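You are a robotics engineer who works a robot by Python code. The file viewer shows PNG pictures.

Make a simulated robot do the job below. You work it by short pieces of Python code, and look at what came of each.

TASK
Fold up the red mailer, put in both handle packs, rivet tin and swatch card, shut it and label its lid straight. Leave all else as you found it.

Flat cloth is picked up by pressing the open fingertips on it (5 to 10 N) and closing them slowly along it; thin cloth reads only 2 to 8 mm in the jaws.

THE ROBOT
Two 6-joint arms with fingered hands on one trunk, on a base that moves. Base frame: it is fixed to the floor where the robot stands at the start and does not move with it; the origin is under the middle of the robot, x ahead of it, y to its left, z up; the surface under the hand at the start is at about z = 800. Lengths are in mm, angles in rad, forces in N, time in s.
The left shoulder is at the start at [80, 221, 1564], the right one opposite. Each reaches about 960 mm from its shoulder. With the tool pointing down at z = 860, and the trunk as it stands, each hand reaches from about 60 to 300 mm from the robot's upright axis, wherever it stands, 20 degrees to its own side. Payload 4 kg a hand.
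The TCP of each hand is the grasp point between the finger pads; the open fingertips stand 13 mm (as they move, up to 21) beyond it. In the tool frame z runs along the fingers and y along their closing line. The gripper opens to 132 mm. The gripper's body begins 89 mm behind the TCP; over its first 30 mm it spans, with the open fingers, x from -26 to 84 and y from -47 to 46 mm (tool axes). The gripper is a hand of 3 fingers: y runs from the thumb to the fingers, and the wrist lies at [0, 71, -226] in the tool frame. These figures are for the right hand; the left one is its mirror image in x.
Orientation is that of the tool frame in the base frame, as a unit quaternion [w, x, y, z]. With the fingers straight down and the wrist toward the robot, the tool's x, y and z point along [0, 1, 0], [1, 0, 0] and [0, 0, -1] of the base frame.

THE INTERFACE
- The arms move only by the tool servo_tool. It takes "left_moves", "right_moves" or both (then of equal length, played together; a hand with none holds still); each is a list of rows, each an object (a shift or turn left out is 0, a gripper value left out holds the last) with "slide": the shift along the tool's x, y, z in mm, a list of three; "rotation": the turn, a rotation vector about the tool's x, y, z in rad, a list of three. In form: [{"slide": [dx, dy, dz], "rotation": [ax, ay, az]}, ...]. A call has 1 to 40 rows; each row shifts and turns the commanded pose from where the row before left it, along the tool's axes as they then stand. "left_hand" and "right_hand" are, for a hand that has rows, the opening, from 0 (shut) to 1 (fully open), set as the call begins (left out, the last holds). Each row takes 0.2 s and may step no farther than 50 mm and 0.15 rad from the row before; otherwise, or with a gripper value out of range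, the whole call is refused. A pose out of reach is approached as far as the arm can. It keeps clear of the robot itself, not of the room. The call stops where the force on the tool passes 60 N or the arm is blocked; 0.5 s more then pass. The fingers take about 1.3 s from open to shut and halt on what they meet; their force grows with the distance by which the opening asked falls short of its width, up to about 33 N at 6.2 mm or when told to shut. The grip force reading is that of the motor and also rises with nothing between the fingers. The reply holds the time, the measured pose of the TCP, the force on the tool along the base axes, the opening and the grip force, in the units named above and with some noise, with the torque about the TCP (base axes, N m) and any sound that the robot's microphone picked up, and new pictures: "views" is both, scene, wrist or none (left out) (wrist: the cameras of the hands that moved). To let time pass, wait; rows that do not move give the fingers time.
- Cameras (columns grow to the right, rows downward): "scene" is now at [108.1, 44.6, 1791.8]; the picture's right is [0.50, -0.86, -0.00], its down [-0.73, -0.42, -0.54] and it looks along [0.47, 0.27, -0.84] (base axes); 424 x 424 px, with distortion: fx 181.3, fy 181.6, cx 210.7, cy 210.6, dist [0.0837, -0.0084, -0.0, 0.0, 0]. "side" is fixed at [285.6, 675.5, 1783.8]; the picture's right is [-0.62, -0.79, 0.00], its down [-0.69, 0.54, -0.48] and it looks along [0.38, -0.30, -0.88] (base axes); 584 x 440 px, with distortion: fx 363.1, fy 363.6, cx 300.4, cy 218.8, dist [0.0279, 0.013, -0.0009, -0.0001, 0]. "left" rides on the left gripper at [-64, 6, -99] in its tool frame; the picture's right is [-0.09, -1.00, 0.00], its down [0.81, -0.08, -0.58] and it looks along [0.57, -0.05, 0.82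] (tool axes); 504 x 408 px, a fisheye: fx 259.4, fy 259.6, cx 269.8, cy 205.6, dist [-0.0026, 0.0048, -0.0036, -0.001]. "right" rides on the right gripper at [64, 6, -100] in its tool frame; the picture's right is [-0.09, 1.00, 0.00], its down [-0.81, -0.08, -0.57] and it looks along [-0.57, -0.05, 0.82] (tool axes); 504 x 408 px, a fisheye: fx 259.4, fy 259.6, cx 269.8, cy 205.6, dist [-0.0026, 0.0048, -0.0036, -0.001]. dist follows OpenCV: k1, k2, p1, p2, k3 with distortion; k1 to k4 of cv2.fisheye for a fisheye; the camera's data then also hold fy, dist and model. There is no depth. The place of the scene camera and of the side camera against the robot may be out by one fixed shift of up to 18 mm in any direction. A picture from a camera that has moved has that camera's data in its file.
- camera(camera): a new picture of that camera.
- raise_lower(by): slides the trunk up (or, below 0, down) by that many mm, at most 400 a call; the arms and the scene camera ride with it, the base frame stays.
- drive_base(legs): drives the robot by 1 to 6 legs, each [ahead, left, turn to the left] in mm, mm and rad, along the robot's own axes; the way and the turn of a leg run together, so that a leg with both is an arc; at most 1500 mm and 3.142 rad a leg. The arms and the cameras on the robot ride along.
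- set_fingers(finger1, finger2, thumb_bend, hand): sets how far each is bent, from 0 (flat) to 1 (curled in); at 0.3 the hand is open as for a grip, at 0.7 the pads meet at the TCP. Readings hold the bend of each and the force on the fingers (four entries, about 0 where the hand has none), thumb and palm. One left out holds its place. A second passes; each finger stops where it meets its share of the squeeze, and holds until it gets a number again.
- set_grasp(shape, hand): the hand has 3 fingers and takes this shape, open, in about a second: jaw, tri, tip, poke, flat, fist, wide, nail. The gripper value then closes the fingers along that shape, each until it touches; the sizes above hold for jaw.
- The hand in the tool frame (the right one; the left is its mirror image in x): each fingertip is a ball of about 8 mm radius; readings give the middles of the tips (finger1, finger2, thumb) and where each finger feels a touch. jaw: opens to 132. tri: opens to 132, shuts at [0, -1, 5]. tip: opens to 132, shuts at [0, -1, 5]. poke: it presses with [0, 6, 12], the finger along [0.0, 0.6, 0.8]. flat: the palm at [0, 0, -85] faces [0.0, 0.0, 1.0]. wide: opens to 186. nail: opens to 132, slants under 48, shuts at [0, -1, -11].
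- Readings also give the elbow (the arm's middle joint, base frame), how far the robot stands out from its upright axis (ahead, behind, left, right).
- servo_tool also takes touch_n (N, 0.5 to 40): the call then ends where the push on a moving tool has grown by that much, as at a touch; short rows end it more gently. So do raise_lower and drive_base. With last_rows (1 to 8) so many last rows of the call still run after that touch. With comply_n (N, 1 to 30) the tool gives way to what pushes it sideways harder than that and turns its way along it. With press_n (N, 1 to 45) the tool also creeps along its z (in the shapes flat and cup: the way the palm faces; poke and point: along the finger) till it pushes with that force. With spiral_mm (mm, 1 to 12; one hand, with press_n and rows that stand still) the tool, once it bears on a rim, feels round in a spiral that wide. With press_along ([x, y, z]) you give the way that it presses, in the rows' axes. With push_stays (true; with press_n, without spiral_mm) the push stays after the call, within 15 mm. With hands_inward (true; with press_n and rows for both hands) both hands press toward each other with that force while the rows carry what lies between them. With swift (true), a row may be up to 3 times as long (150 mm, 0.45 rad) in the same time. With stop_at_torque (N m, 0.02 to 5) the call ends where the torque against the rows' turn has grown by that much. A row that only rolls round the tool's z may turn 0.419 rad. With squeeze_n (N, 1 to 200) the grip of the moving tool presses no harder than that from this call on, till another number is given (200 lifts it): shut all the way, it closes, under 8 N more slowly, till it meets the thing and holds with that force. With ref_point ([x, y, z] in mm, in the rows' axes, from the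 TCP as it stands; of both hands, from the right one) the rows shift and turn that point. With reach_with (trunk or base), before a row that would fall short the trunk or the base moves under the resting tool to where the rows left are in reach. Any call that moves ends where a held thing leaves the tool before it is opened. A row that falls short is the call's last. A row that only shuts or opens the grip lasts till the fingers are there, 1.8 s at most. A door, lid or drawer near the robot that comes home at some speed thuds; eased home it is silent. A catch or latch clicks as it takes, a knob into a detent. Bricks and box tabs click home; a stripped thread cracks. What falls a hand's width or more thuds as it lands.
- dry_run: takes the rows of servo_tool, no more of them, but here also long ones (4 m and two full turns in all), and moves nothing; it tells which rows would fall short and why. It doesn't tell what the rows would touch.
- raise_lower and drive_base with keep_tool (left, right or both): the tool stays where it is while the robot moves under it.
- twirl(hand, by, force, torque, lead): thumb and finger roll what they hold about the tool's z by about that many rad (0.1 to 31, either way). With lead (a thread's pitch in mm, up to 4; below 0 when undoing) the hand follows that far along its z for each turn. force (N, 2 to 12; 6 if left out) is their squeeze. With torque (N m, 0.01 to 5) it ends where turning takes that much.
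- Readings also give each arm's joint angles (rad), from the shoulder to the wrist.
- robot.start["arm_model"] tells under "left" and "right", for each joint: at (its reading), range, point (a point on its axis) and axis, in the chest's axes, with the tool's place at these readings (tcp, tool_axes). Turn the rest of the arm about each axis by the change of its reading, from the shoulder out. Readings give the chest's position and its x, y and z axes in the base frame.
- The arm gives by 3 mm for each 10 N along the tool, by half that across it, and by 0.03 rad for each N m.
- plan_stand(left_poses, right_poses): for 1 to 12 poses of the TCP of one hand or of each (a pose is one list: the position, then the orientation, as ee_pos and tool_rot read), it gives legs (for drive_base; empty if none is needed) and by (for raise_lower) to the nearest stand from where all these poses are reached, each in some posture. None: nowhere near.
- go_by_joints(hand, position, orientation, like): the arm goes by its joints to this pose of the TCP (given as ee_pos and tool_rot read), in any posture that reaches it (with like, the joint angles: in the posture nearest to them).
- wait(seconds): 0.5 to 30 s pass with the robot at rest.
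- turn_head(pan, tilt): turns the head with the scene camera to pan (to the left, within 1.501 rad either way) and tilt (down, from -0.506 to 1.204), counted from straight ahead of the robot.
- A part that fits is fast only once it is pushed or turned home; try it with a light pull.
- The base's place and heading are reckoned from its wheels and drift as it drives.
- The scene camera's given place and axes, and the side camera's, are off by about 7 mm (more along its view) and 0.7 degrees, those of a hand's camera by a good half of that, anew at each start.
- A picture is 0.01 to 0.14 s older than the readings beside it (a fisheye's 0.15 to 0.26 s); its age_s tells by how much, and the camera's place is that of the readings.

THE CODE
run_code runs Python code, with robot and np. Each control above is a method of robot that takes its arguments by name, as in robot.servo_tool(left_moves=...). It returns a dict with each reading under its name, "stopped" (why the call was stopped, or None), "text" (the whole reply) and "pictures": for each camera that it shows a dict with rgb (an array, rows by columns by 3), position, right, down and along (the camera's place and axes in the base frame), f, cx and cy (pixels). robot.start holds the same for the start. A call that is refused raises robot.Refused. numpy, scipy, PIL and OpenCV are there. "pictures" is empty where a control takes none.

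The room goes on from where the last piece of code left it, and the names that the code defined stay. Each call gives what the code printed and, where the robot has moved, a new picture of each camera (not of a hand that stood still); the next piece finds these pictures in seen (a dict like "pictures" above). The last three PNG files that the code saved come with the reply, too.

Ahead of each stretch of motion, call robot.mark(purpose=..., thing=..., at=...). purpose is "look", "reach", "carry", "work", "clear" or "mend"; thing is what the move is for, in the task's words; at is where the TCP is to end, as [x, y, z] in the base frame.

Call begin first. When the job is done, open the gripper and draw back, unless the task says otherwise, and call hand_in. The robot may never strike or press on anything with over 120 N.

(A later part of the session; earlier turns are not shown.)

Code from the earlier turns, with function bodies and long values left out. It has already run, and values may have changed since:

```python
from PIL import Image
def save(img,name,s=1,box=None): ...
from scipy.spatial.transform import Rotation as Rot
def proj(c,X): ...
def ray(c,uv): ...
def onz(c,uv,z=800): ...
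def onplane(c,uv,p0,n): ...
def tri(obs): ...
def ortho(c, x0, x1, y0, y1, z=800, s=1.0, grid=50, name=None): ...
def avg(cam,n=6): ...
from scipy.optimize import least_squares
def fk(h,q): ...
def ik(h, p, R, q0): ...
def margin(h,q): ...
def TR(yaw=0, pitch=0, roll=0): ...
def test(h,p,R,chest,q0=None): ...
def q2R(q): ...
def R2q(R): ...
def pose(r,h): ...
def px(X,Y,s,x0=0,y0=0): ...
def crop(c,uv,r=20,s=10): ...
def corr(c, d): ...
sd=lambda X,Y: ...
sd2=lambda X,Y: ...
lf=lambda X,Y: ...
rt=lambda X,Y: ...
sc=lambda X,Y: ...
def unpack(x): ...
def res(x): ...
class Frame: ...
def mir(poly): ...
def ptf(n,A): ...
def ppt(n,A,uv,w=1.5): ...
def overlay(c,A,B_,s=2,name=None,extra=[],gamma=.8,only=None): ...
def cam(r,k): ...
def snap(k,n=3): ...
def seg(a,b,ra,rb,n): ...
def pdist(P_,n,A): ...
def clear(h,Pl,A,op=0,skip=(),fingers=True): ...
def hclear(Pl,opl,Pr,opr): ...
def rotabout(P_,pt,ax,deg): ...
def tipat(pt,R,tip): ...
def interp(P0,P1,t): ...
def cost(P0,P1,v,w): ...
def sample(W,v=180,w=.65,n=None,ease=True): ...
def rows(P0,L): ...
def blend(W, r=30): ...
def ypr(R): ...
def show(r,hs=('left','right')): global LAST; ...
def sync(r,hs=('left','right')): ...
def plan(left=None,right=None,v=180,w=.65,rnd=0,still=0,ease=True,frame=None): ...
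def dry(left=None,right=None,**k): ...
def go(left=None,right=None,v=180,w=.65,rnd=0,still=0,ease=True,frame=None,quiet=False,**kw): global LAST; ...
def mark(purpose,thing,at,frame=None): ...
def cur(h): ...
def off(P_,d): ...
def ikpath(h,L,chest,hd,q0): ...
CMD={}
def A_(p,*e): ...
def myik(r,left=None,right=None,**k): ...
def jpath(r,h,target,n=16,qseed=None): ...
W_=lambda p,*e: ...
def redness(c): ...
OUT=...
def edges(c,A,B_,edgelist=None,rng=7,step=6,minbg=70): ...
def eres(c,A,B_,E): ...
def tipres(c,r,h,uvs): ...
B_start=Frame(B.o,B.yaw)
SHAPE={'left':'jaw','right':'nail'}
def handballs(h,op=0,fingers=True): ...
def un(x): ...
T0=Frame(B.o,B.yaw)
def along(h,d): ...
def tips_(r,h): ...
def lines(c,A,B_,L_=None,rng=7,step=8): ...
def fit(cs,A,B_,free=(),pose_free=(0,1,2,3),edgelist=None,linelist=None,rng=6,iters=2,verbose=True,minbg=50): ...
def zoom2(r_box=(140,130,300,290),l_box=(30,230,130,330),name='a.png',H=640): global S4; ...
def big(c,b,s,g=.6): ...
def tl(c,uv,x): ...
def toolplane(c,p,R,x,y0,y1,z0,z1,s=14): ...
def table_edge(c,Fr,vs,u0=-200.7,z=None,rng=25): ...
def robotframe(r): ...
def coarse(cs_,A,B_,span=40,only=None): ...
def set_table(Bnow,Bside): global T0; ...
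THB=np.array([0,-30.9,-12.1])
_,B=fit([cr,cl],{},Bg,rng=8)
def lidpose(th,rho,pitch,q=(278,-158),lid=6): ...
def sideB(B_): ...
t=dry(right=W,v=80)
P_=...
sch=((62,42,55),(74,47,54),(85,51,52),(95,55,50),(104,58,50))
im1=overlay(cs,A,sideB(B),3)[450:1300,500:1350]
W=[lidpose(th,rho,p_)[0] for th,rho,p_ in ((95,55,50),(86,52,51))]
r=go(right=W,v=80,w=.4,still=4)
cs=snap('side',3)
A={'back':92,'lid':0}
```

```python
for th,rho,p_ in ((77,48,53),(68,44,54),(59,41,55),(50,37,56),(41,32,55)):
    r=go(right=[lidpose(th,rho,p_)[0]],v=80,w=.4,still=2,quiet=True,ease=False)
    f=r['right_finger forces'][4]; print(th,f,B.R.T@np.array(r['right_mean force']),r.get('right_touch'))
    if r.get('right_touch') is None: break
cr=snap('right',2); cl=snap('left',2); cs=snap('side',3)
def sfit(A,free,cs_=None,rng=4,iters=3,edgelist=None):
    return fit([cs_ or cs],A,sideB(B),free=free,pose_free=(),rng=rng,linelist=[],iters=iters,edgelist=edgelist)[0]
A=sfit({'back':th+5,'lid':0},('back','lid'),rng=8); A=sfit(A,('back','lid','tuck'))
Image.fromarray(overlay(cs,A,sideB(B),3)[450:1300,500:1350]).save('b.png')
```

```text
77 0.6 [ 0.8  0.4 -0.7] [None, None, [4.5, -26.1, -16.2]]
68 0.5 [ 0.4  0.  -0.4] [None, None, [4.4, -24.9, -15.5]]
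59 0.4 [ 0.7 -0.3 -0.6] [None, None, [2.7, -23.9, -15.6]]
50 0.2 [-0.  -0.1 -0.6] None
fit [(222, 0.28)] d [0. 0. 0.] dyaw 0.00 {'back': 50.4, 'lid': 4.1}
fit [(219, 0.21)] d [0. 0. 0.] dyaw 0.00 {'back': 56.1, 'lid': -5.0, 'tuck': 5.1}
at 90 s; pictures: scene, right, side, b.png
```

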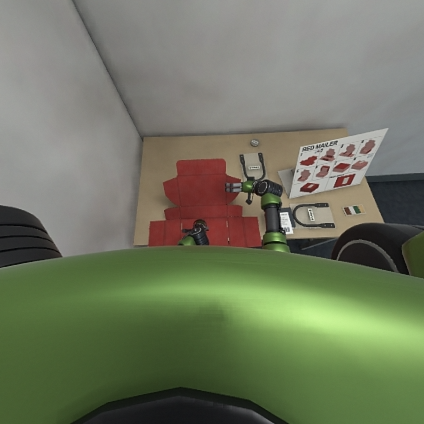

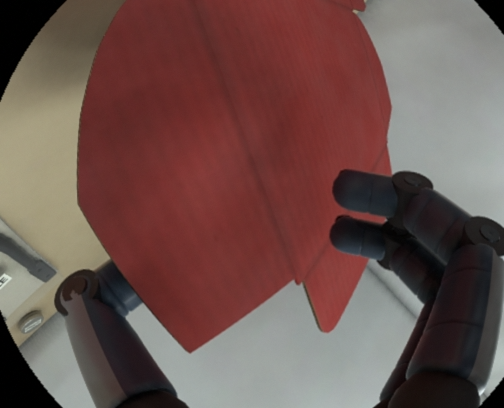

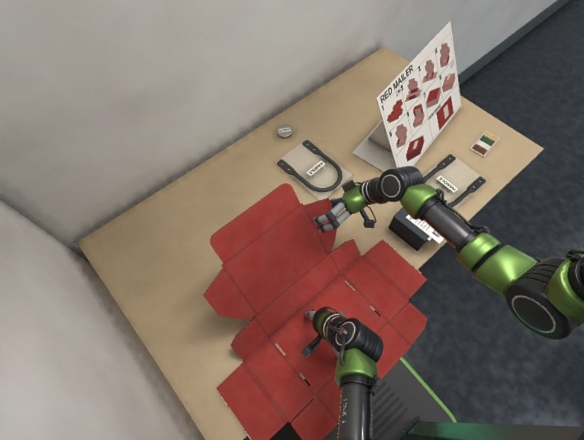

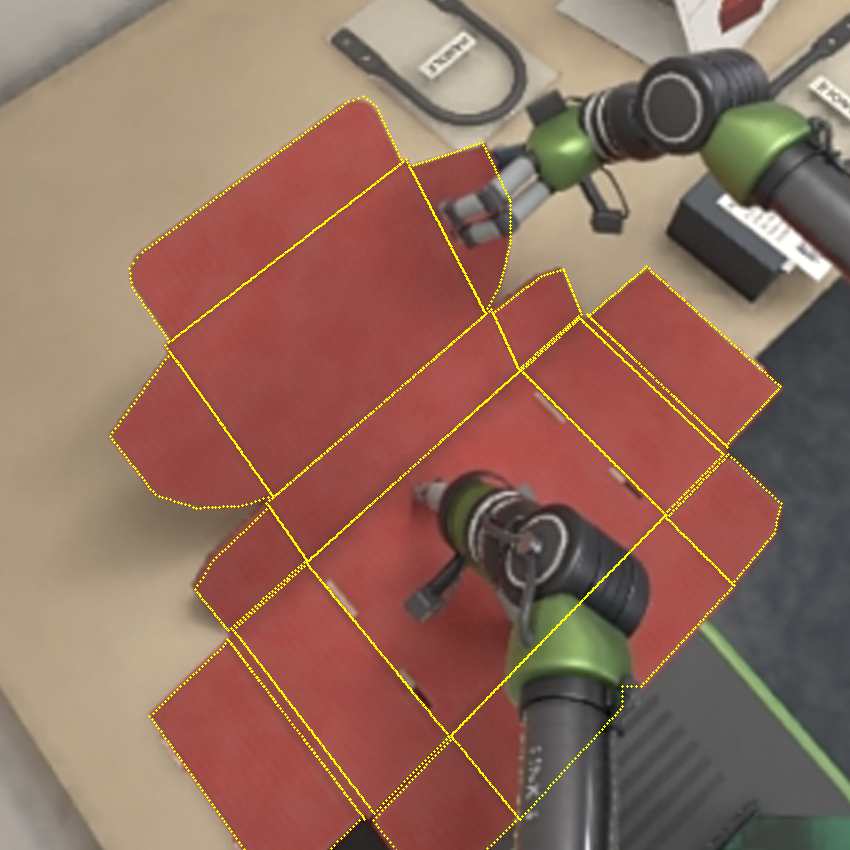

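```python
F1=np.array([12,12,-11.])
def pegpose(th,rho=None,q=(276,-166),back=9.5,lid=None):
    A={'back':th,'lid':np.clip((th-50)*.1,-2,6) if lid is None else lid}
    rho=np.clip(th-90,-15,42) if rho is None else rho
    R=Rot.from_rotvec(np.array([0,-1,0])*np.radians(rho)).as_matrix()@TR(100,72)
    return tipat(ppt('dR',A,q,1.5-back),R,F1),A
HOLD3=A_((0,256,9.5),-180,0,0)
ch=np.array(r['chest position']); hd=np.degrees(r['robot x, y, heading'][2])
q=np.array(r['right_joint angles']); Pp=CMD['right']
for th in (44,60,80,100,120,135,150,160):
    P_,A=pegpose(th); P1=B.pose(*P_); o,q=ikpath('right',sample([Pp,P1],300,1),ch,hd,q); Pp=P1
    print(th,P_[0],min(o),q.round(2).tolist(),clear('right',P_,A,8),clear('left',HOLD3,A,132,skip=('base','inL','strL','outL')))
Lw=[off(cur('left'),(0,0,22)),off(HOLD3,(0,0,26)),off(HOLD3,(0,0,9))]
myik(r,left=Lw,rnd=15); print(dry(left=Lw,rnd=15)[:200]); print(r['stands out'])
```

```text
44 [ 237.5 -157.3  105.9] (-9, 3, 0.01) [0.15, 0.82, 0.0, 0.01, 0.44, -1.32, -2.09] [(-11, 'fing', 'dR'), (42, 'fing', 'lid')] [(41, 'fing', 'efL'), (47, 'fing', 'ebL')]
60 [ 196.2 -157.3  141.8] (-9, 3, 0.01) [0.16, 0.81, 0.0, 0.01, 0.47, -1.33, -2.12] [(-8, 'fing', 'dR'), (42, 'fing', 'lid')] [(41, 'fing', 'efL'), (45, 'fing', 'ebL')]
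80 [ 134.2 -157.3  167.9] (-0.68, 3, -0.65) [0.19, 1.09, 0.0, -0.65, 0.58, -0.94, -2.41] [(1, 'fing', 'dR'), (43, 'fing', 'lid')] [(39, 'fing', 'ebL'), (41, 'fing', 'efL')]
100 [  71.  -157.3  172.4] (-1.13, 3, -1.09) [0.27, 1.18, 0.0, -1.09, 1.21, -0.58, -3.31] [(2, 'fing', 'dR'), (43, 'fing', 'lid')] [(34, 'fing', 'ebL'), (41, 'fing', 'efL')]
120 [  12.1 -157.3  154.7] (-1.3, 6, -1.25) [0.41, 1.08, 0.0, -1.25, 1.89, -0.71, -4.3] [(2, 'fing', 'dR'), (44, 'fing', 'lid')] [(22, 'neck', 'dL'), (31, 'fing', 'ebL')]
135 [ -25.1 -157.3  128.4] (-1.63, 6, -1.21) [0.55, 0.94, 0.0, -1.21, 1.96, -0.88, -4.63] [(3, 'fing', 'dR'), (44, 'fing', 'lid')] [(33, 'fing', 'ebL'), (36, 'body', 'dL')]
150 [ -54.4 -157.3   89.5] (-1.63, 6, -1.08) [0.65, 0.82, 0.0, -1.08, 1.87, -0.85, -4.64] [(0, 'fing', 'dR'), (45, 'fing', 'lid')] [(36, 'fing', 'ebL'), (39, 'fing', 'dL')]
160 [ -67.9 -157.3   59.9] (-1.59, 6, -0.96) [0.7, 0.73, 0.0, -0.96, 1.79, -0.83, -4.6] [(-7, 'fing', 'dR'), (29, 'fing', 'inR')] [(38, 'fing', 'ebL'), (39, 'fing', 'dL')]
left 0.85/1 0.79/1 0.74/1 0.67/6 0.43/6 0.09/6 -0.29/6 -0.63/6 -0.69/6 [0.35, -0.46, 0.0, 1.64, 0.37, -0.53, -3.69]
left hand would fall short: row 7, 8 (row 7: joint 6 at its end (1 is at the shoulder); short by 18.0 mm and 0.0 rad; no clear posture reaches the last pose from here; it does with the base 71.0 mm ah
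[563.0, 290.0, 353.0, 305.0]
at 90 s; pictures: scene, side
```

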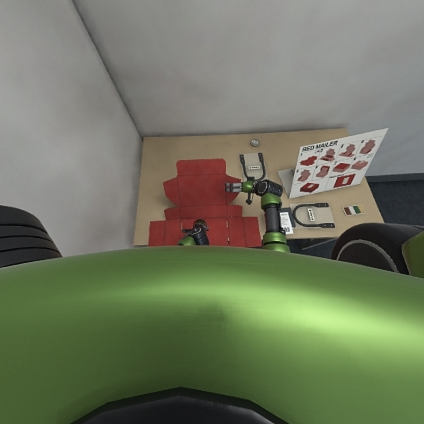

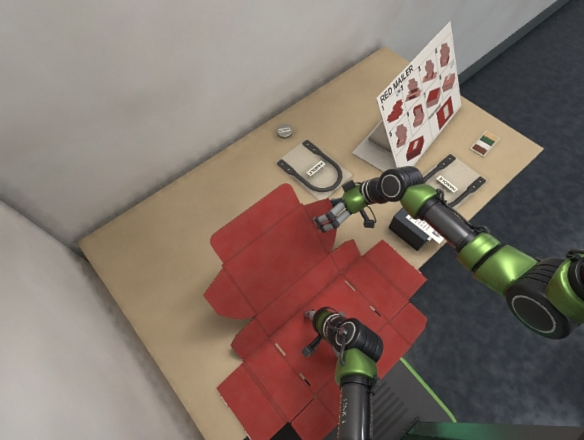

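```python
def gap(h,P_,A,n,op,tipsz=True):
    L=handballs(h,op); yt=op/2+8; zt=-11 if (SHAPE[h]=='nail' and op<60) else 5
    L=L+[('tip',np.array(t),8.5) for t in ((12,yt,zt),(-12,yt,zt),(0,-yt,zt))]
    X=np.array([P_[0]+P_[1]@p for _,p,_ in L]); return float((pdist(X,n,A)-np.array([q for _,_,q in L])).min())
def pegpose(th,extra=0,q=(276,-170),lid=None,rho=None,pitch=78):
    A={'back':th,'lid':np.clip((th-50)*.1,-2,6) if lid is None else lid}
    rho=np.interp(th,[44,90,150],[14,10,10]) if rho is None else rho
    R=Rot.from_rotvec(np.array([0,-1,0])*np.radians(rho)).as_matrix()@TR(90,pitch)
    for back in np.arange(70,0,-1.):
        P_=tipat(ppt('dR',A,q,1.5-back),R,(0,0,-11))
        if gap('right',P_,A,'dR',8)<extra: break
    return P_,A
HOLD3=tipat((20,268,10),TR(-90,20),(0,-13,4))
q=np.array(r['right_joint angles']); Pp=CMD['right']
for th in (44,60,80,100,120,135,150,160):
    P_,A=pegpose(th); P1=B.pose(*P_); o,q=ikpath('right',sample([Pp,P1],300,1),ch,hd,q); Pp=P1
    print(th,P_[0],min(o),q.round(2).tolist(),clear('right',P_,A,8,skip=('dR',)),clear('left',HOLD3,A,10,skip=('base','inL','strL','outL')))
Lw=[off(cur('left'),(0,0,22)),A_((-10,130,60),-135,10,0),off(HOLD3,(0,0,30)),off(HOLD3,(0,0,8))]
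S_=plan(left=Lw,rnd=20); print(min(clear('left',B.inv(b),{'back':54},60)[0] for b in S_['left'][2:-2]))
myik(r,left=Lw,rnd=20); print(dry(left=Lw,rnd=20)[:200])
```

```text
44 [ 271.1 -159.2   79. ] (-9, 3, 0.4) [0.2, 0.54, 0.0, 0.4, 0.74, -1.06, -2.31] [(39, 'wrist', 'card'), (55, 'fing', 'lid')] [(45, 'body', 'wallL'), (65, 'fing', 'ebL')]
60 [ 232.6 -159.2  133.1] (-9, 3, 0.4) [0.22, 0.46, 0.0, 0.61, 0.75, -1.2, -2.26] [(39, 'wrist', 'card'), (52, 'fing', 'lid')] [(45, 'body', 'wallL'), (64, 'fing', 'ebL')]
80 [ 153.  -159.2  178.9] (0.52, 5, 1.27) [0.27, 0.11, 0.0, 1.27, 0.68, -1.48, -2.06] [(48, 'fing', 'lid'), (51, 'wrist', 'card')] [(45, 'body', 'wallL'), (57, 'fing', 'ebL')]
100 [  68.5 -159.2  185.6] (0.43, 5, 1.53) [0.35, -0.11, 0.0, 1.53, 0.67, -1.58, -2.09] [(47, 'fing', 'lid'), (60, 'fing', 'tuck')] [(30, 'wrist', 'dL'), (40, 'fing', 'ebL')]
120 [   6.  -159.2  167.3] (0.42, 5, 1.6) [0.44, -0.24, 0.0, 1.6, 0.65, -1.58, -2.2] [(51, 'fing', 'lid'), (63, 'fing', 'tuck')] [(24, 'fing', 'ebL'), (45, 'body', 'wallL')]
135 [ -31.5 -159.2  143.6] (0.45, 5, 1.57) [0.52, -0.3, 0.0, 1.57, 0.63, -1.56, -2.31] [(58, 'fing', 'lid'), (69, 'fing', 'tuck')] [(16, 'fing', 'ebL'), (45, 'body', 'wallL')]
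150 [ -63.1 -159.2  110.8] (0.5, 5, 1.49) [0.6, -0.32, 0.0, 1.49, 0.61, -1.51, -2.43] [(48, 'neck', 'disp'), (58, 'fing', 'inR')] [(15, 'fing', 'ebL'), (45, 'body', 'wallL')]
160 [ -79.4 -159.2   85.3] (0.49, 6, 1.39) [0.65, -0.31, 0.0, 1.39, 0.59, -1.46, -2.52] [(33, 'fing', 'inR'), (33, 'fing', 'strR')] [(20, 'fing', 'ebL'), (45, 'body', 'wallL')]
(43, 'fing', 'inL')
left 0.85/1 0.83/1 0.81/1 0.80/1 0.79/1 0.78/1 0.77/1 0.77/1 0.77/1 0.77/5 0.76/5 0.75/5 0.73/5 0.73/5 0.77/5 [0.29, -0.26, 0.0, 1.56, -0.36, -1.24, -1.7]
every row is in reach
left fingertips at the last pose, as now bent (base frame): [[391.0, 666.0, 847.0], [415.0, 667.0, 847.0], [395.0, 807.0, 797.0]]
at 90 s; pictures: scene, side
```

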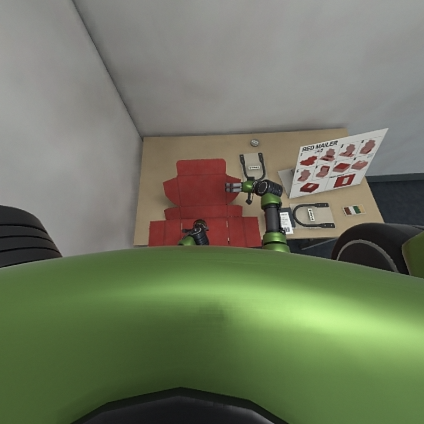

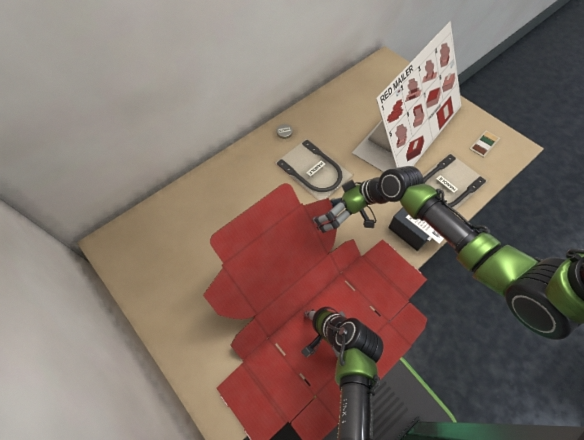

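```python
_hb=handballs
def handballs(h,op=0,fingers=True):
    if SHAPE[h]!='hook': return _hb(h,op,fingers)
    L=_hb(h,op,False)
    for x in (12,-12): L+=[('fing',p,q) for p,q in seg((x,26,-97),(x,57,-58),12,11,4)+seg((x,57,-58),(x,68,-27),11,9.5,3)+seg((x,68,-27),(x,74,5),9.5,8.5,4)]
    L+=[('thumb',p,q) for p,q in seg((0,-26,-97),(0,-66,-55),12,11,4)+seg((0,-66,-55),(0,-44.6,-29.4),11,9.5,4)+seg((0,-44.6,-29.4),(0,-30.9,-12.1),9.5,8,4)]
    return L
SHAPE['right']='hook'
def part_gap(h,P_,A,part,panels):
    L=[l for l in handballs(h,0) if l[0]==part]; X=np.array([P_[0]+P_[1]@p for _,p,_ in L]); rr=np.array([q for _,_,q in L])
    return min(float((pdist(X,n,A)-rr).min()) for n in panels)
def hookpose(th,lid=None,vq=None):
    A={'back':th,'lid':np.clip((th-50)*.12,0,5) if lid is None else lid,'dR':2}
    pitch=np.interp(th,[54,70,85,100],[56,66,78,85]); rho=np.interp(th,[54,70,85,100,130,160],[37,36,33,28,18,14])
    R=Rot.from_rotvec(np.array([0,-1,0])*np.radians(rho)).as_matrix()@TR(90,pitch)
    vq=np.interp(th,[54,90],[-160,-168]) if vq is None else vq
    for back in np.arange(45,0,-.5):
        P_=tipat(ppt('dR',A,(277,vq),1.5-back),R,THB)
        if part_gap('right',P_,A,'thumb',['dR'])<.3: break
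    return P_,A
q=np.array(r['right_joint angles']); Pp=CMD['right']
for th in (54,70,85,100,115,130,145,160):
    P_,A=hookpose(th); P1=B.pose(*P_); o,q=ikpath('right',sample([Pp,P1],300,1),ch,hd,q); Pp=P1
    print(th,P_[0],min(o),q.round(2).tolist(),round(part_gap('right',P_,A,'fing',['dR','lid','tuck'])),clear('right',P_,A,8,skip=('dR','lid','tuck')),round(part_gap('right',P_,A,'body',['dR'])))
print(dry(right=[hookpose(th)[0] for th in range(54,151,12)],v=120)[:250])
```

```text
54 [ 194.5 -133.   163.6] (1.02, 6, 1.54) [0.08, -0.08, 0.0, 1.54, 0.46, -0.91, -1.99] 52 [(101, 'thumb', 'back'), (103, 'cam', 'ebR')] 39
70 [ 143.7 -140.2  195.1] (0.82, 6, 1.64) [0.21, -0.15, 0.0, 1.64, 0.68, -1.11, -2.18] 46 [(99, 'thumb', 'ebR'), (102, 'thumb', 'back')] 36
85 [  91.4 -148.9  211.3] (0.67, 6, 1.62) [0.35, -0.17, 0.0, 1.62, 0.85, -1.34, -2.34] 29 [(88, 'thumb', 'ebR'), (103, 'thumb', 'back')] 39
100 [  42.2 -153.6  211.9] (0.5, 5, 1.6) [0.44, -0.21, 0.0, 1.6, 0.89, -1.51, -2.39] 14 [(77, 'thumb', 'ebR'), (100, 'thumb', 'back')] 43
115 [   0.6 -153.7  199.5] (0.43, 5, 1.63) [0.51, -0.27, 0.0, 1.63, 0.84, -1.57, -2.39] 17 [(76, 'thumb', 'ebR'), (99, 'thumb', 'back')] 46
130 [ -34.3 -153.9  178.7] (0.39, 5, 1.61) [0.57, -0.32, 0.0, 1.61, 0.78, -1.61, -2.42] 48 [(78, 'thumb', 'ebR'), (90, 'neck', 'disp')] 50
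145 [ -65.7 -154.   148.1] (0.4, 5, 1.53) [0.65, -0.34, 0.0, 1.53, 0.73, -1.61, -2.52] 70 [(66, 'neck', 'disp'), (75, 'thumb', 'strR')] 54
160 [ -89.3 -154.1  109.5] (0.38, 6, 1.39) [0.71, -0.32, 0.0, 1.39, 0.68, -1.57, -2.62] 82 [(36, 'thumb', 'inR'), (36, 'thumb', 'strR')] 58
every row is in reach
right fingertips at the last pose, as now bent (base frame): [[311.0, 313.0, 966.0], [334.0, 314.0, 972.0], [339.0, 308.0, 909.0]]
at 90 s; pictures: scene, side
```

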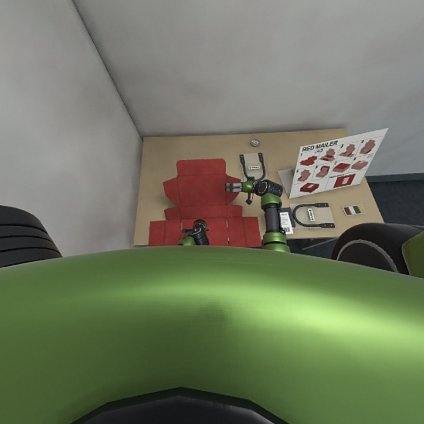

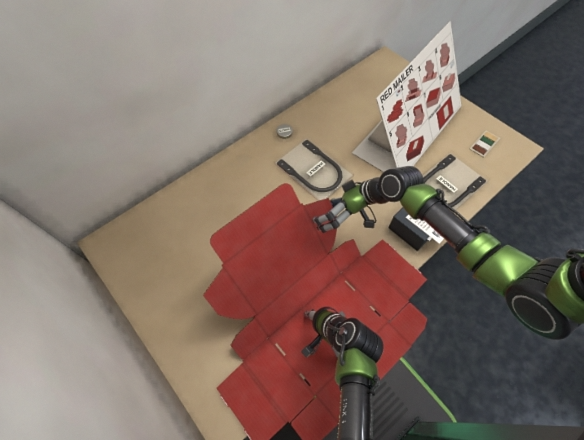

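```python
sync(r,['left'])
Lw=[off(cur('left'),(0,0,24)),A_((-10,130,60),-135,10,0),off(HOLD3,(0,0,30)),off(HOLD3,(0,0,8))]
mark('reach','red mailer',HOLD3[0])
r=go(left=Lw[:1],v=100,quiet=True,ease=False)
r=go(left=Lw[1:],rnd=25,left_hand=10/132,quiet=True)
r=go(left=[off(HOLD3,(0,0,-8))],v=18,ease=False,touch_n=4,quiet=True)
r=robot.servo_tool(left_moves=[{}]*3,press_n=22,push_stays=True); sync(r,['left'])
r=robot.set_fingers(finger1=0.25,finger2=0.25,hand='right'); show(r); print(r['right_fingertips'],tips_(r,'left'),r['left_touch'])
```

```text
t 98.2 stopped: None {}
left uvw [ 20.7 258.9  17.4] ypr [-90.  19.   0.] cmd-meas [-0.8  1.9 -0.6] F [-3.8  4.1 22. ] op 9.8 gf 0.0 ff [0.0, 0.1, 0.0, 0.0, 22.0, 0.0]
right uvw [ 198.5 -128.3  162.3] ypr [131.7  41.3 -53.4] cmd-meas [ 0.8 -2.3 -0.8] F [0.3 0.6 0. ] op 71.9 gf 0.3 ff [0.1, 0.1, 0.1, 0.0, 0.4, 0.0]
[[11.5, 52.9, 5.4], [-11.9, 53.1, 4.7], [0.8, -30.6, -11.5]] [[  8.1 244.4  17.1]
 [ 32.9 245.1  16.9]
 [ 20.6 270.2   9.1]] [None, None, [-0.3, -14.0, 14.0]]
at 98 s; pictures: scene, right, left, side
```

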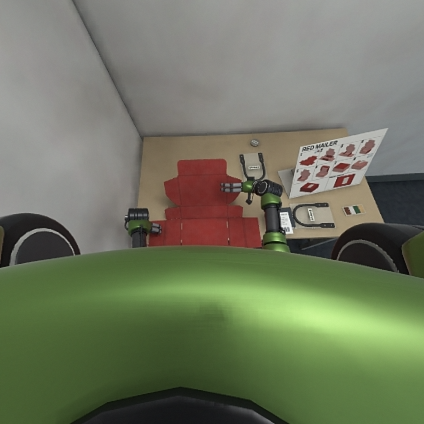

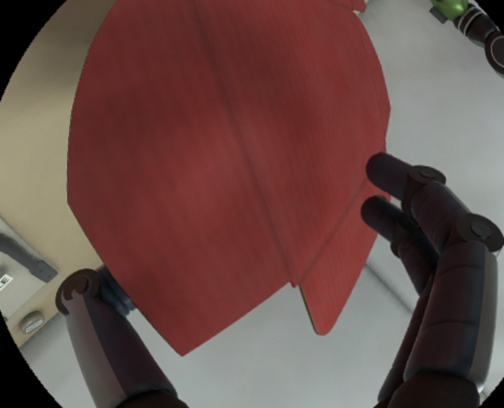

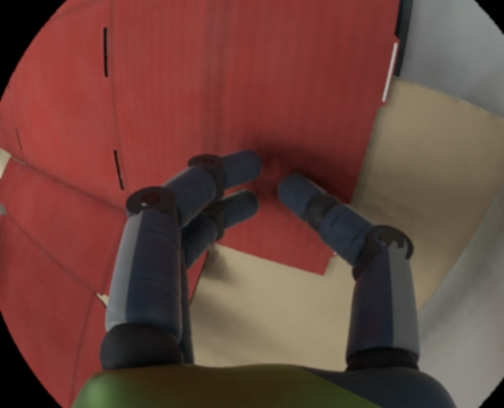

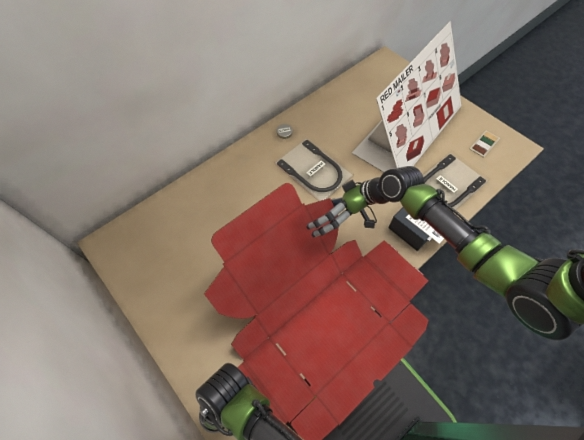

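```python
print(r['right_bend'])
r=robot.set_fingers(finger1=0.1,finger2=0.1,hand='right'); print(r['right_fingertips'],r['right_bend'])
def locate(A,free=(),use_hand=('left',),rng=5,edgelist=None):
    global B,cs,cl,cr
    cs=snap('side',3); cl=snap('left',2); cr=snap('right',2)
    A2,Bs=fit([cs],A,sideB(B),free=free,pose_free=(0,1,3),rng=rng,linelist=[],iters=3,edgelist=edgelist)
    B=Frame(np.r_[T0.w(B_start.l(Bs.o))[:2],B.o[2]],T0.yaw+Bs.yaw-B_start.yaw)
    print('table frame',T0.l(B.o),'yaw %.2f'%(B.yaw-T0.yaw))
    return A2
A=locate({'back':54,'lid':-1},('back',))
fit([cl],A,B); fit([cr],A,B,free=('back',),pose_free=(0,1))
print(tips_(r,'right'))
```

```text
[0.43, 0.43, 0.48]
[[11.0, 94.6, -6.0], [-12.2, 94.5, -5.2], [0.8, -30.6, -11.5]] [0.1, 0.1, 0.48]
fit [(189, 0.24)] d [-2.9  0.   0. ] dyaw -0.81 {'back': 53.4}
table frame [-158.7   -1.6    0.7] yaw -0.53
fit [(164, 0.48)] d [-1.1  0.1 -2. ] dyaw -0.35 {}
fit [(74, 0.26)] d [2.4 0.2 0. ] dyaw 0.00 {'back': 53.8}
[[ 144.8  -79.2  220.2]
 [ 163.6  -78.4  233.8]
 [ 214.6 -153.1  146.2]]
at 100 s; pictures: scene, right, side
```

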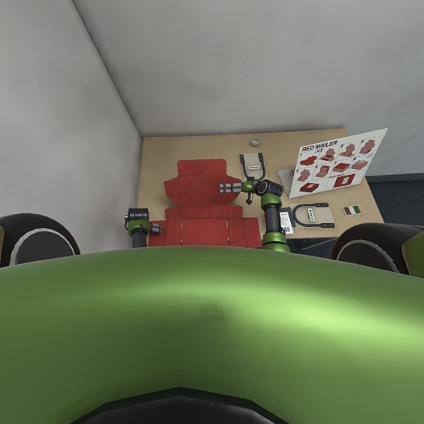

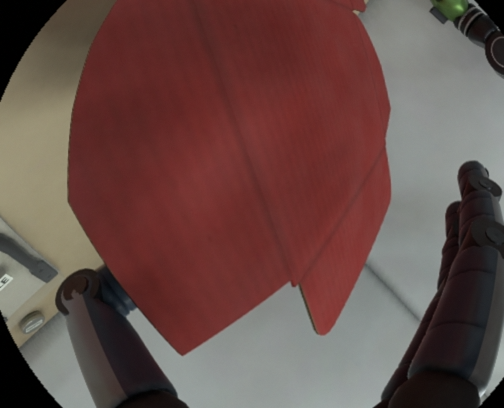

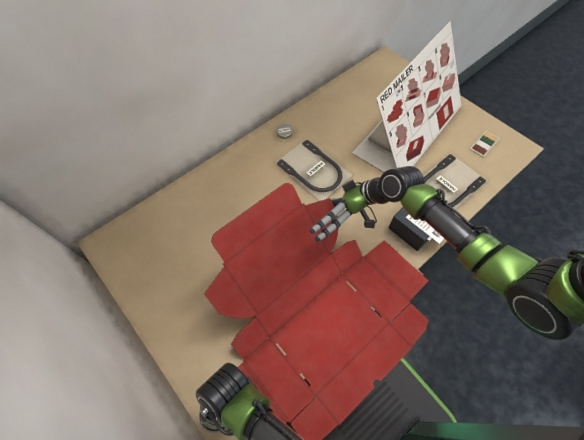

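```python
W=[hookpose(th)[0] for th in (62,72,82,92,102,112,122,132,142)]
mark('work','red mailer',W[-1][0])
r=go(right=W,v=110,w=.4,still=3); print(B.R.T@np.array(r['right_mean force']),r.get('right_touch'))
A=locate({'back':142,'lid':5},('back','lid'))
Image.fromarray(overlay(cs,A,sideB(B),3)[600:1320,500:1400]).save('b.png')
```

```text
t 103.5 stopped: None {}
left uvw [ 18.9 258.3  18.9] ypr [-89.2  19.    0. ] cmd-meas [ 0.2  2.8 -2.1] F [-2.5  1.8 24.2] op 9.5 gf 0.0 ff [0.0, 0.0, 0.0, 0.0, 23.6, 0.0]
right uvw [ -60.4 -152.3  154.9] ypr [162.4  72.5 -73.2] cmd-meas [ 0.4 -1.7 -0.1] F [ 0.6 -0.5  0.6] op 110.9 gf 0.9 ff [0.0, 0.0, 0.0, 0.0, 1.7, 0.0]
[ 1.4 -0.5  0.7] [None, None, [7.3, -59.2, -35.3]]
fit [(138, 1.05)] d [-13.7   1.9   0. ] dyaw 1.63 {'back': 114.7, 'lid': 31.9}
table frame [-172.4    0.5    0.7] yaw 1.09
at 104 s; pictures: scene, right, side, b.png
```

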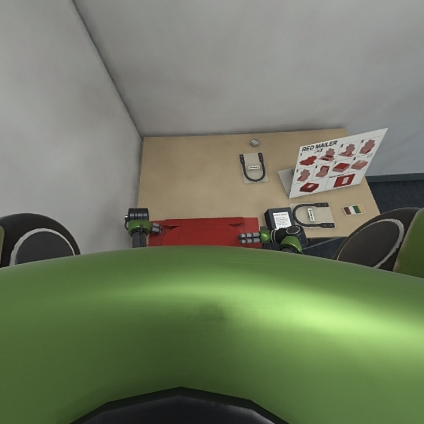

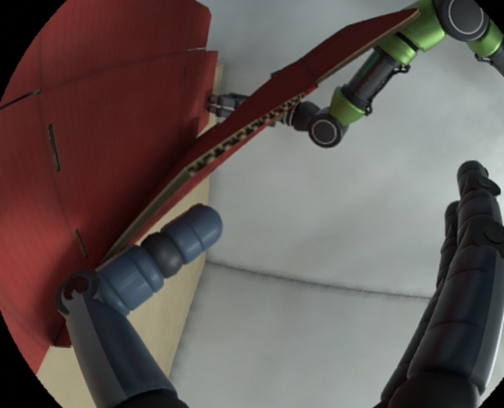

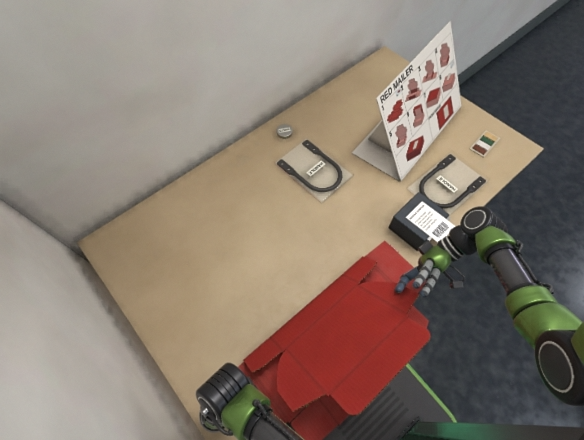

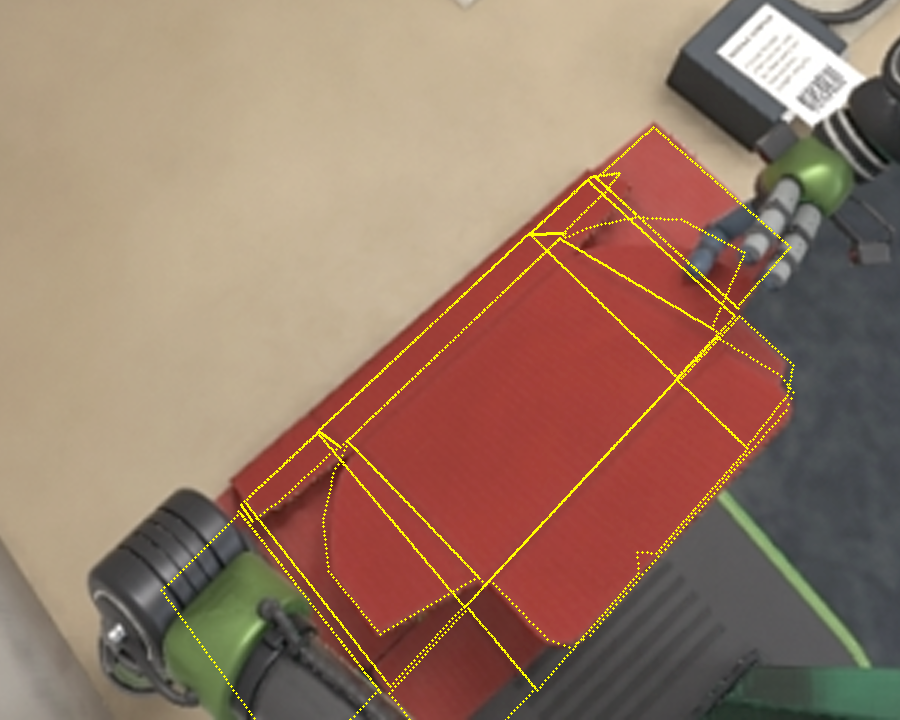

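```python
B=Frame(T0.w((-158.7,-1.6,0.7)),T0.yaw-.53)
def EL(*names): return [e for e in OUT if e[0] in names]
backedge=[('base',(90,-125),(90,125))]
_,Bs=fit([cs],{},sideB(B),pose_free=(0,1,3),rng=4,linelist=[],edgelist=EL('inR','inL')+backedge)
A,_=fit([cs],{'back':138,'lid':6},Bs,free=('back','lid'),pose_free=(),rng=5,linelist=[('back',(171,-115),(171,115))],edgelist=EL('tuck','dL'))
A,_=fit([cr],A,B,free=('back','lid','dR'),pose_free=(),rng=8,linelist=[],edgelist=EL('tuck','dL','dR','ebR'),minbg=20) if False else (A,0)
Image.fromarray(np.hstack([overlay(cs,A,Bs,3,only=('back','lid','tuck','dL','dR','ebL','ebR'))[600:1320,500:1400],overlay(cr,A,B,720/408)[:720]])).save('b.png')
p,R=B.inv(pose(r,'right')); print(p+R@np.array(r['right_touch'][2]))
```

```text
fit [(95, 0.11)] d [-1.3 -0.   0. ] dyaw -0.06 {}
fit [(106, 0.08)] d [0. 0. 0.] dyaw 0.00 {'back': 134.2, 'lid': 8.9}
[ -51.4 -192.8   99.4]
at 104 s; pictures: b.png
```

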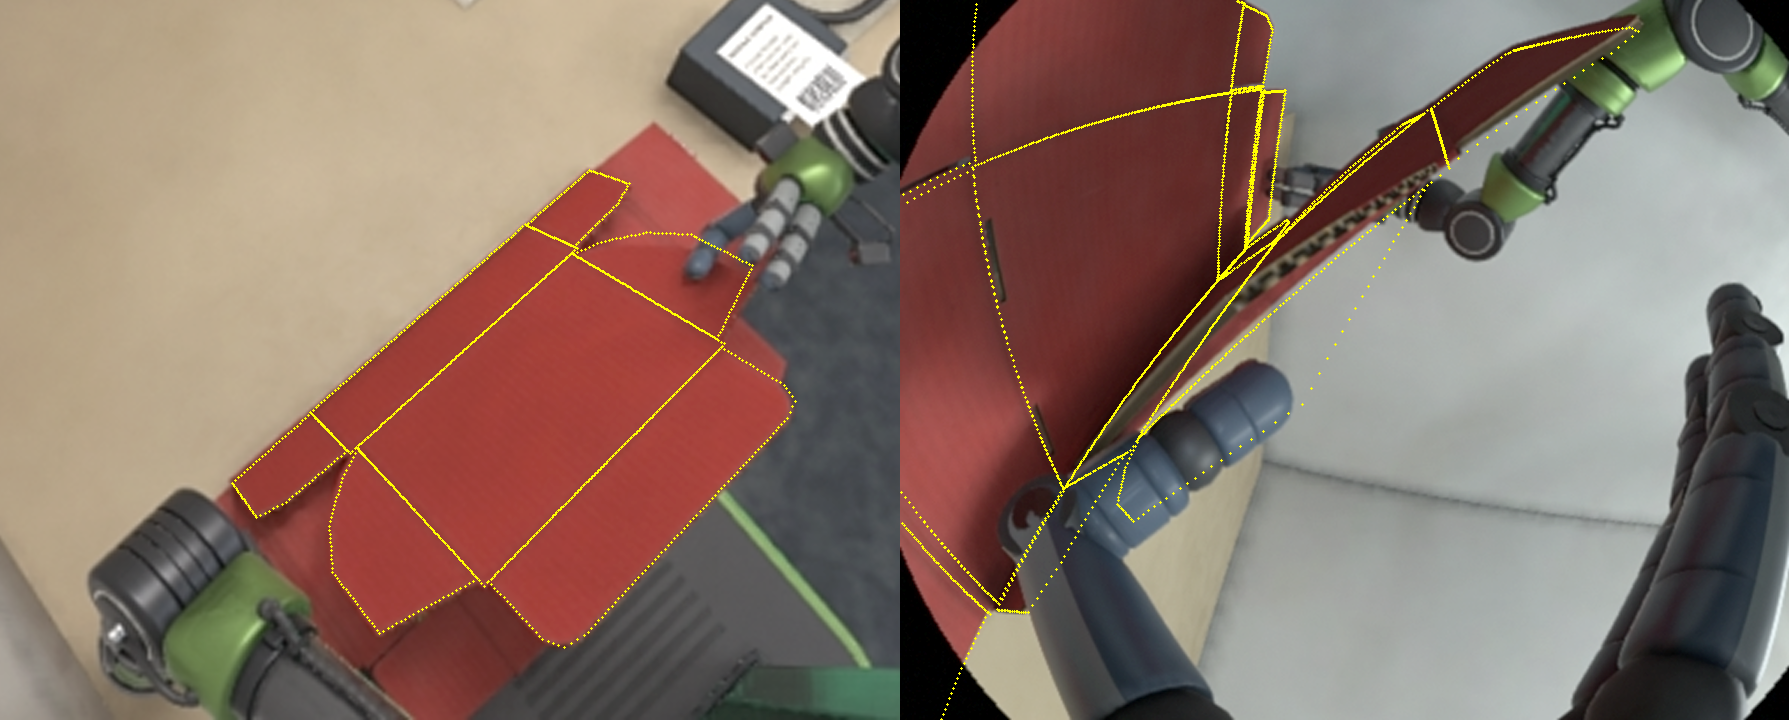

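```python
for i in range(4):
    r=robot.wait(seconds=2.5); print(r['time_s'],B.R.T@np.array(r.get('right_mean force',r['right_ft_force'])),r['right_finger forces'][4])
```

```text
106.0 [ 1.2 -0.2  0.8] 1.2
108.5 [ 1.1 -0.5  0.8] 1.2
111.0 [ 1.1 -0.5  0.8] 1.3
113.5 [ 1.  -0.6  0.7] 1.3
at 114 s; pictures: scene, side
```

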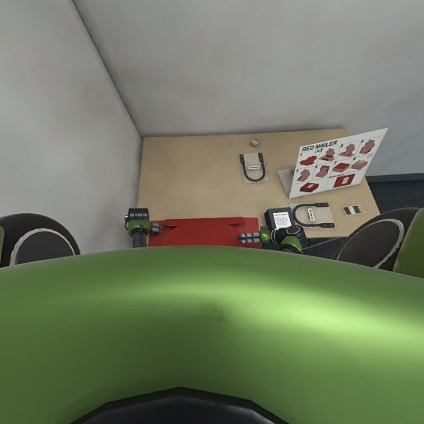

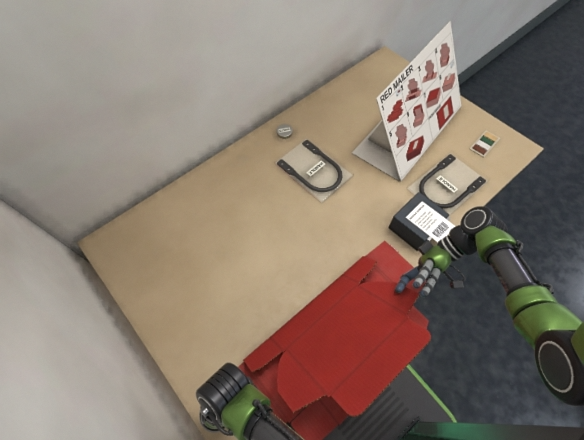

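```python
def hookpose(th,lid,dR,vq=-168):
    A={'back':th,'lid':lid,'dR':dR}
    pitch=np.interp(th,[54,70,85,100],[56,66,78,85]); rho=np.interp(th,[54,70,85,100,130,160],[37,36,33,28,18,14])
    R=Rot.from_rotvec(np.array([0,-1,0])*np.radians(rho)).as_matrix()@TR(90,pitch)
    for back in np.arange(45,0,-.5):
        P_=tipat(ppt('dR',A,(277,vq),1.5-back),R,THB)
        if part_gap('right',P_,A,'thumb',['dR'])<.3: break
    return P_,A
print(hookpose(134,9,9)[0][0],cur('right')[0])
W=[hookpose(th,10,10)[0] for th in (142,150,158)]
P_,A=hookpose(158,10,10); print(P_[0],clear('right',P_,A,8,skip=('dR','lid','tuck')),clear('left',cur('left'),A,10,skip=('base','inL','strL','outL')))
mark('work','red mailer',W[-1][0])
r=go(right=W,v=80,w=.4,still=8); print(B.R.T@np.array(r['right_mean force']),r.get('right_touch'))
cs=snap('side',3)
A,_=fit([cs],{'back':156,'lid':10},Bs,free=('back','lid'),pose_free=(),rng=5,linelist=[('back',(171,-115),(171,115))],edgelist=EL('tuck','dL'))
im1=overlay(cs,A,Bs,2.5,only=('back','lid','tuck','dL','dR','ebL','ebR'))[450:1100,400:1200]
W=[hookpose(th,l,l)[0] for th,l in ((150,9),(140,8),(130,6),(120,5),(110,3),(100,2))]
mark('clear','red mailer',W[-1][0])
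r=go(right=W,v=110,w=.4,still=4); print(B.R.T@np.array(r['right_mean force']),r.get('right_touch'))
cs=snap('side',3); cr=snap('right',2)
Image.fromarray(np.hstack([im1,overlay(cs,{'back':100,'lid':2},Bs,2.5)[450:1100,400:1200]])).save('b.png')
```

```text
[ -54.1 -155.3  159.6] [ -60.  -154.   154.7]
[ -93.3 -156.4   96.1] [(23, 'thumb', 'inR'), (23, 'thumb', 'strR')] [(21, 'fing', 'ebL'), (43, 'body', 'wallL')]
t 116.4 stopped: None {}
left uvw [ 19.2 258.9  20.1] ypr [-89.2  19.    0.1] cmd-meas [-0.   2.2 -3.3] F [-2.3  1.4 22.8] op 9.2 gf 0.0 ff [0.0, 0.0, 0.0, 0.1, 23.7, 0.0]
right uvw [ -93.8 -155.2   96.3] ypr [161.   74.7 -71.8] cmd-meas [ 0.5 -1.1 -0.2] F [ 1.4 -0.6  3.1] op 109.8 gf 1.0 ff [0.0, 0.0, 0.1, 0.0, 2.3, 0.0]
[ 1.2 -0.9  2.2] [None, None, [5.2, -35.4, -6.5]]
fit [(91, 0.26)] d [0. 0. 0.] dyaw 0.00 {'back': 140.4, 'lid': 24.1}
t 120.2 stopped: None {}
left uvw [ 19.3 258.8  20. ] ypr [-89.2  19.    0. ] cmd-meas [-0.1  2.3 -3.2] F [-2.5  0.2 22.7] op 9.6 gf 0.1 ff [0.1, 0.0, 0.0, 0.0, 23.4, 0.1]
right uvw [  47.4 -149.7  213.1] ypr [169.6  61.6 -80.9] cmd-meas [ 0.3 -3.8 -0.2] F [ 0.4 -0.4  0.1] op 111.5 gf 0.0 ff [0.0, 0.0, 0.0, 0.0, 0.1, 0.0]
[0.3 0.1 0. ] None
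at 120 s; pictures: scene, right, side, b.png
```

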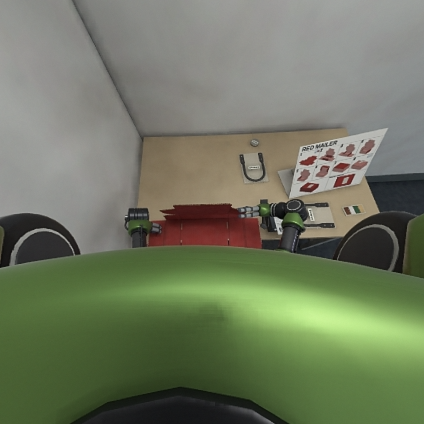

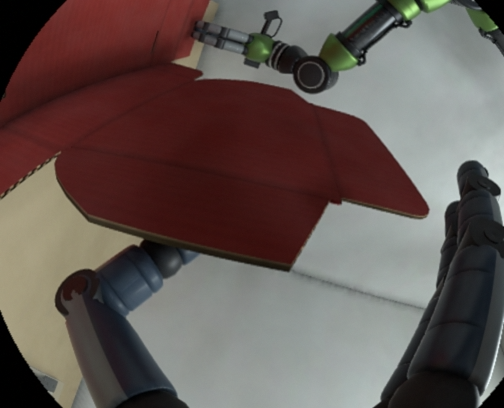

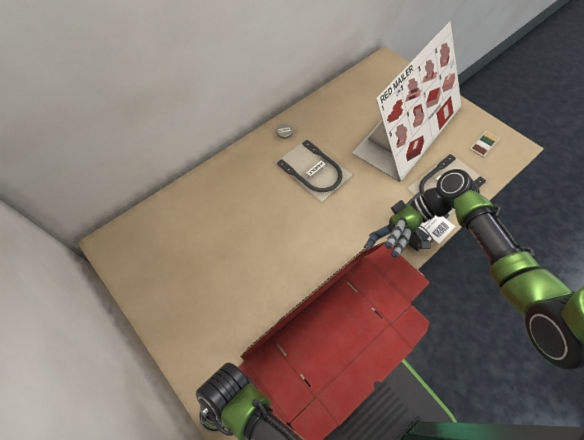

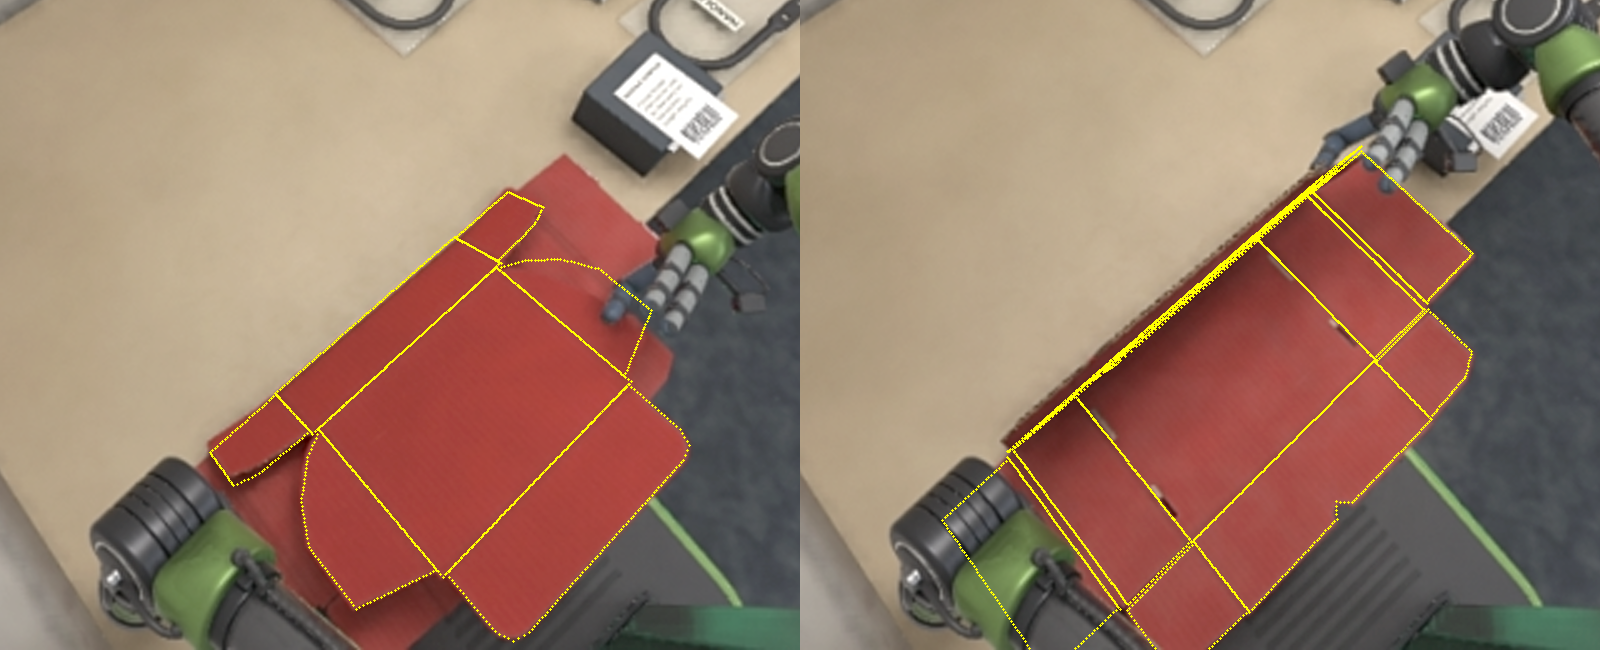

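```python
B=Frame(np.r_[T0.w(B_start.l(Bs.o))[:2],B.o[2]],T0.yaw+Bs.yaw-B_start.yaw)
cl=snap('left',3)
def pfit(obs,A,free,B_=None):
    # obs: (camera, frame, panel, uv on the flat blank, pixel)
    def f(x):
        A2=dict(A); A2.update(zip(free,x)); return np.concatenate([proj(c,F_.w(ppt(n,A2,q)))-np.array(uv) for c,F_,n,q,uv in obs])
    s=least_squares(f,[A.get(n,0) for n in free]); A2=dict(A); A2.update(zip(free,s.x.round(1).tolist())); print(A2,s.fun.round(1)); return A2
A=pfit([(cr,B,'dR',(311.5,-192.5),(291,267)),(cr,B,'dR',(246.5,-193),(88,218)),(cr,B,'lid',(343.5,-120),(341,202)),(cr,B,'dR',(336,-122),(329,202)),(cr,B,'back',(171,-125),(60,152)),(cr,B,'lid',(343.5,120),(316,106))],{'back':80,'lid':20,'dR':10},('back','lid','dR'))
Image.fromarray(np.hstack([overlay(cr,A,B,1.7),overlay(cl,A,B,1.7)])).save('a.png')
```

```text
{'back': 95.4, 'lid': 4.9, 'dR': 14.1} [-8.9 -0.7 -0.9 -2.1 -5.3 -1.  -5.4 -2.1  7.6 -5.4 -4.3 -3.1]
at 120 s; pictures: a.png
```

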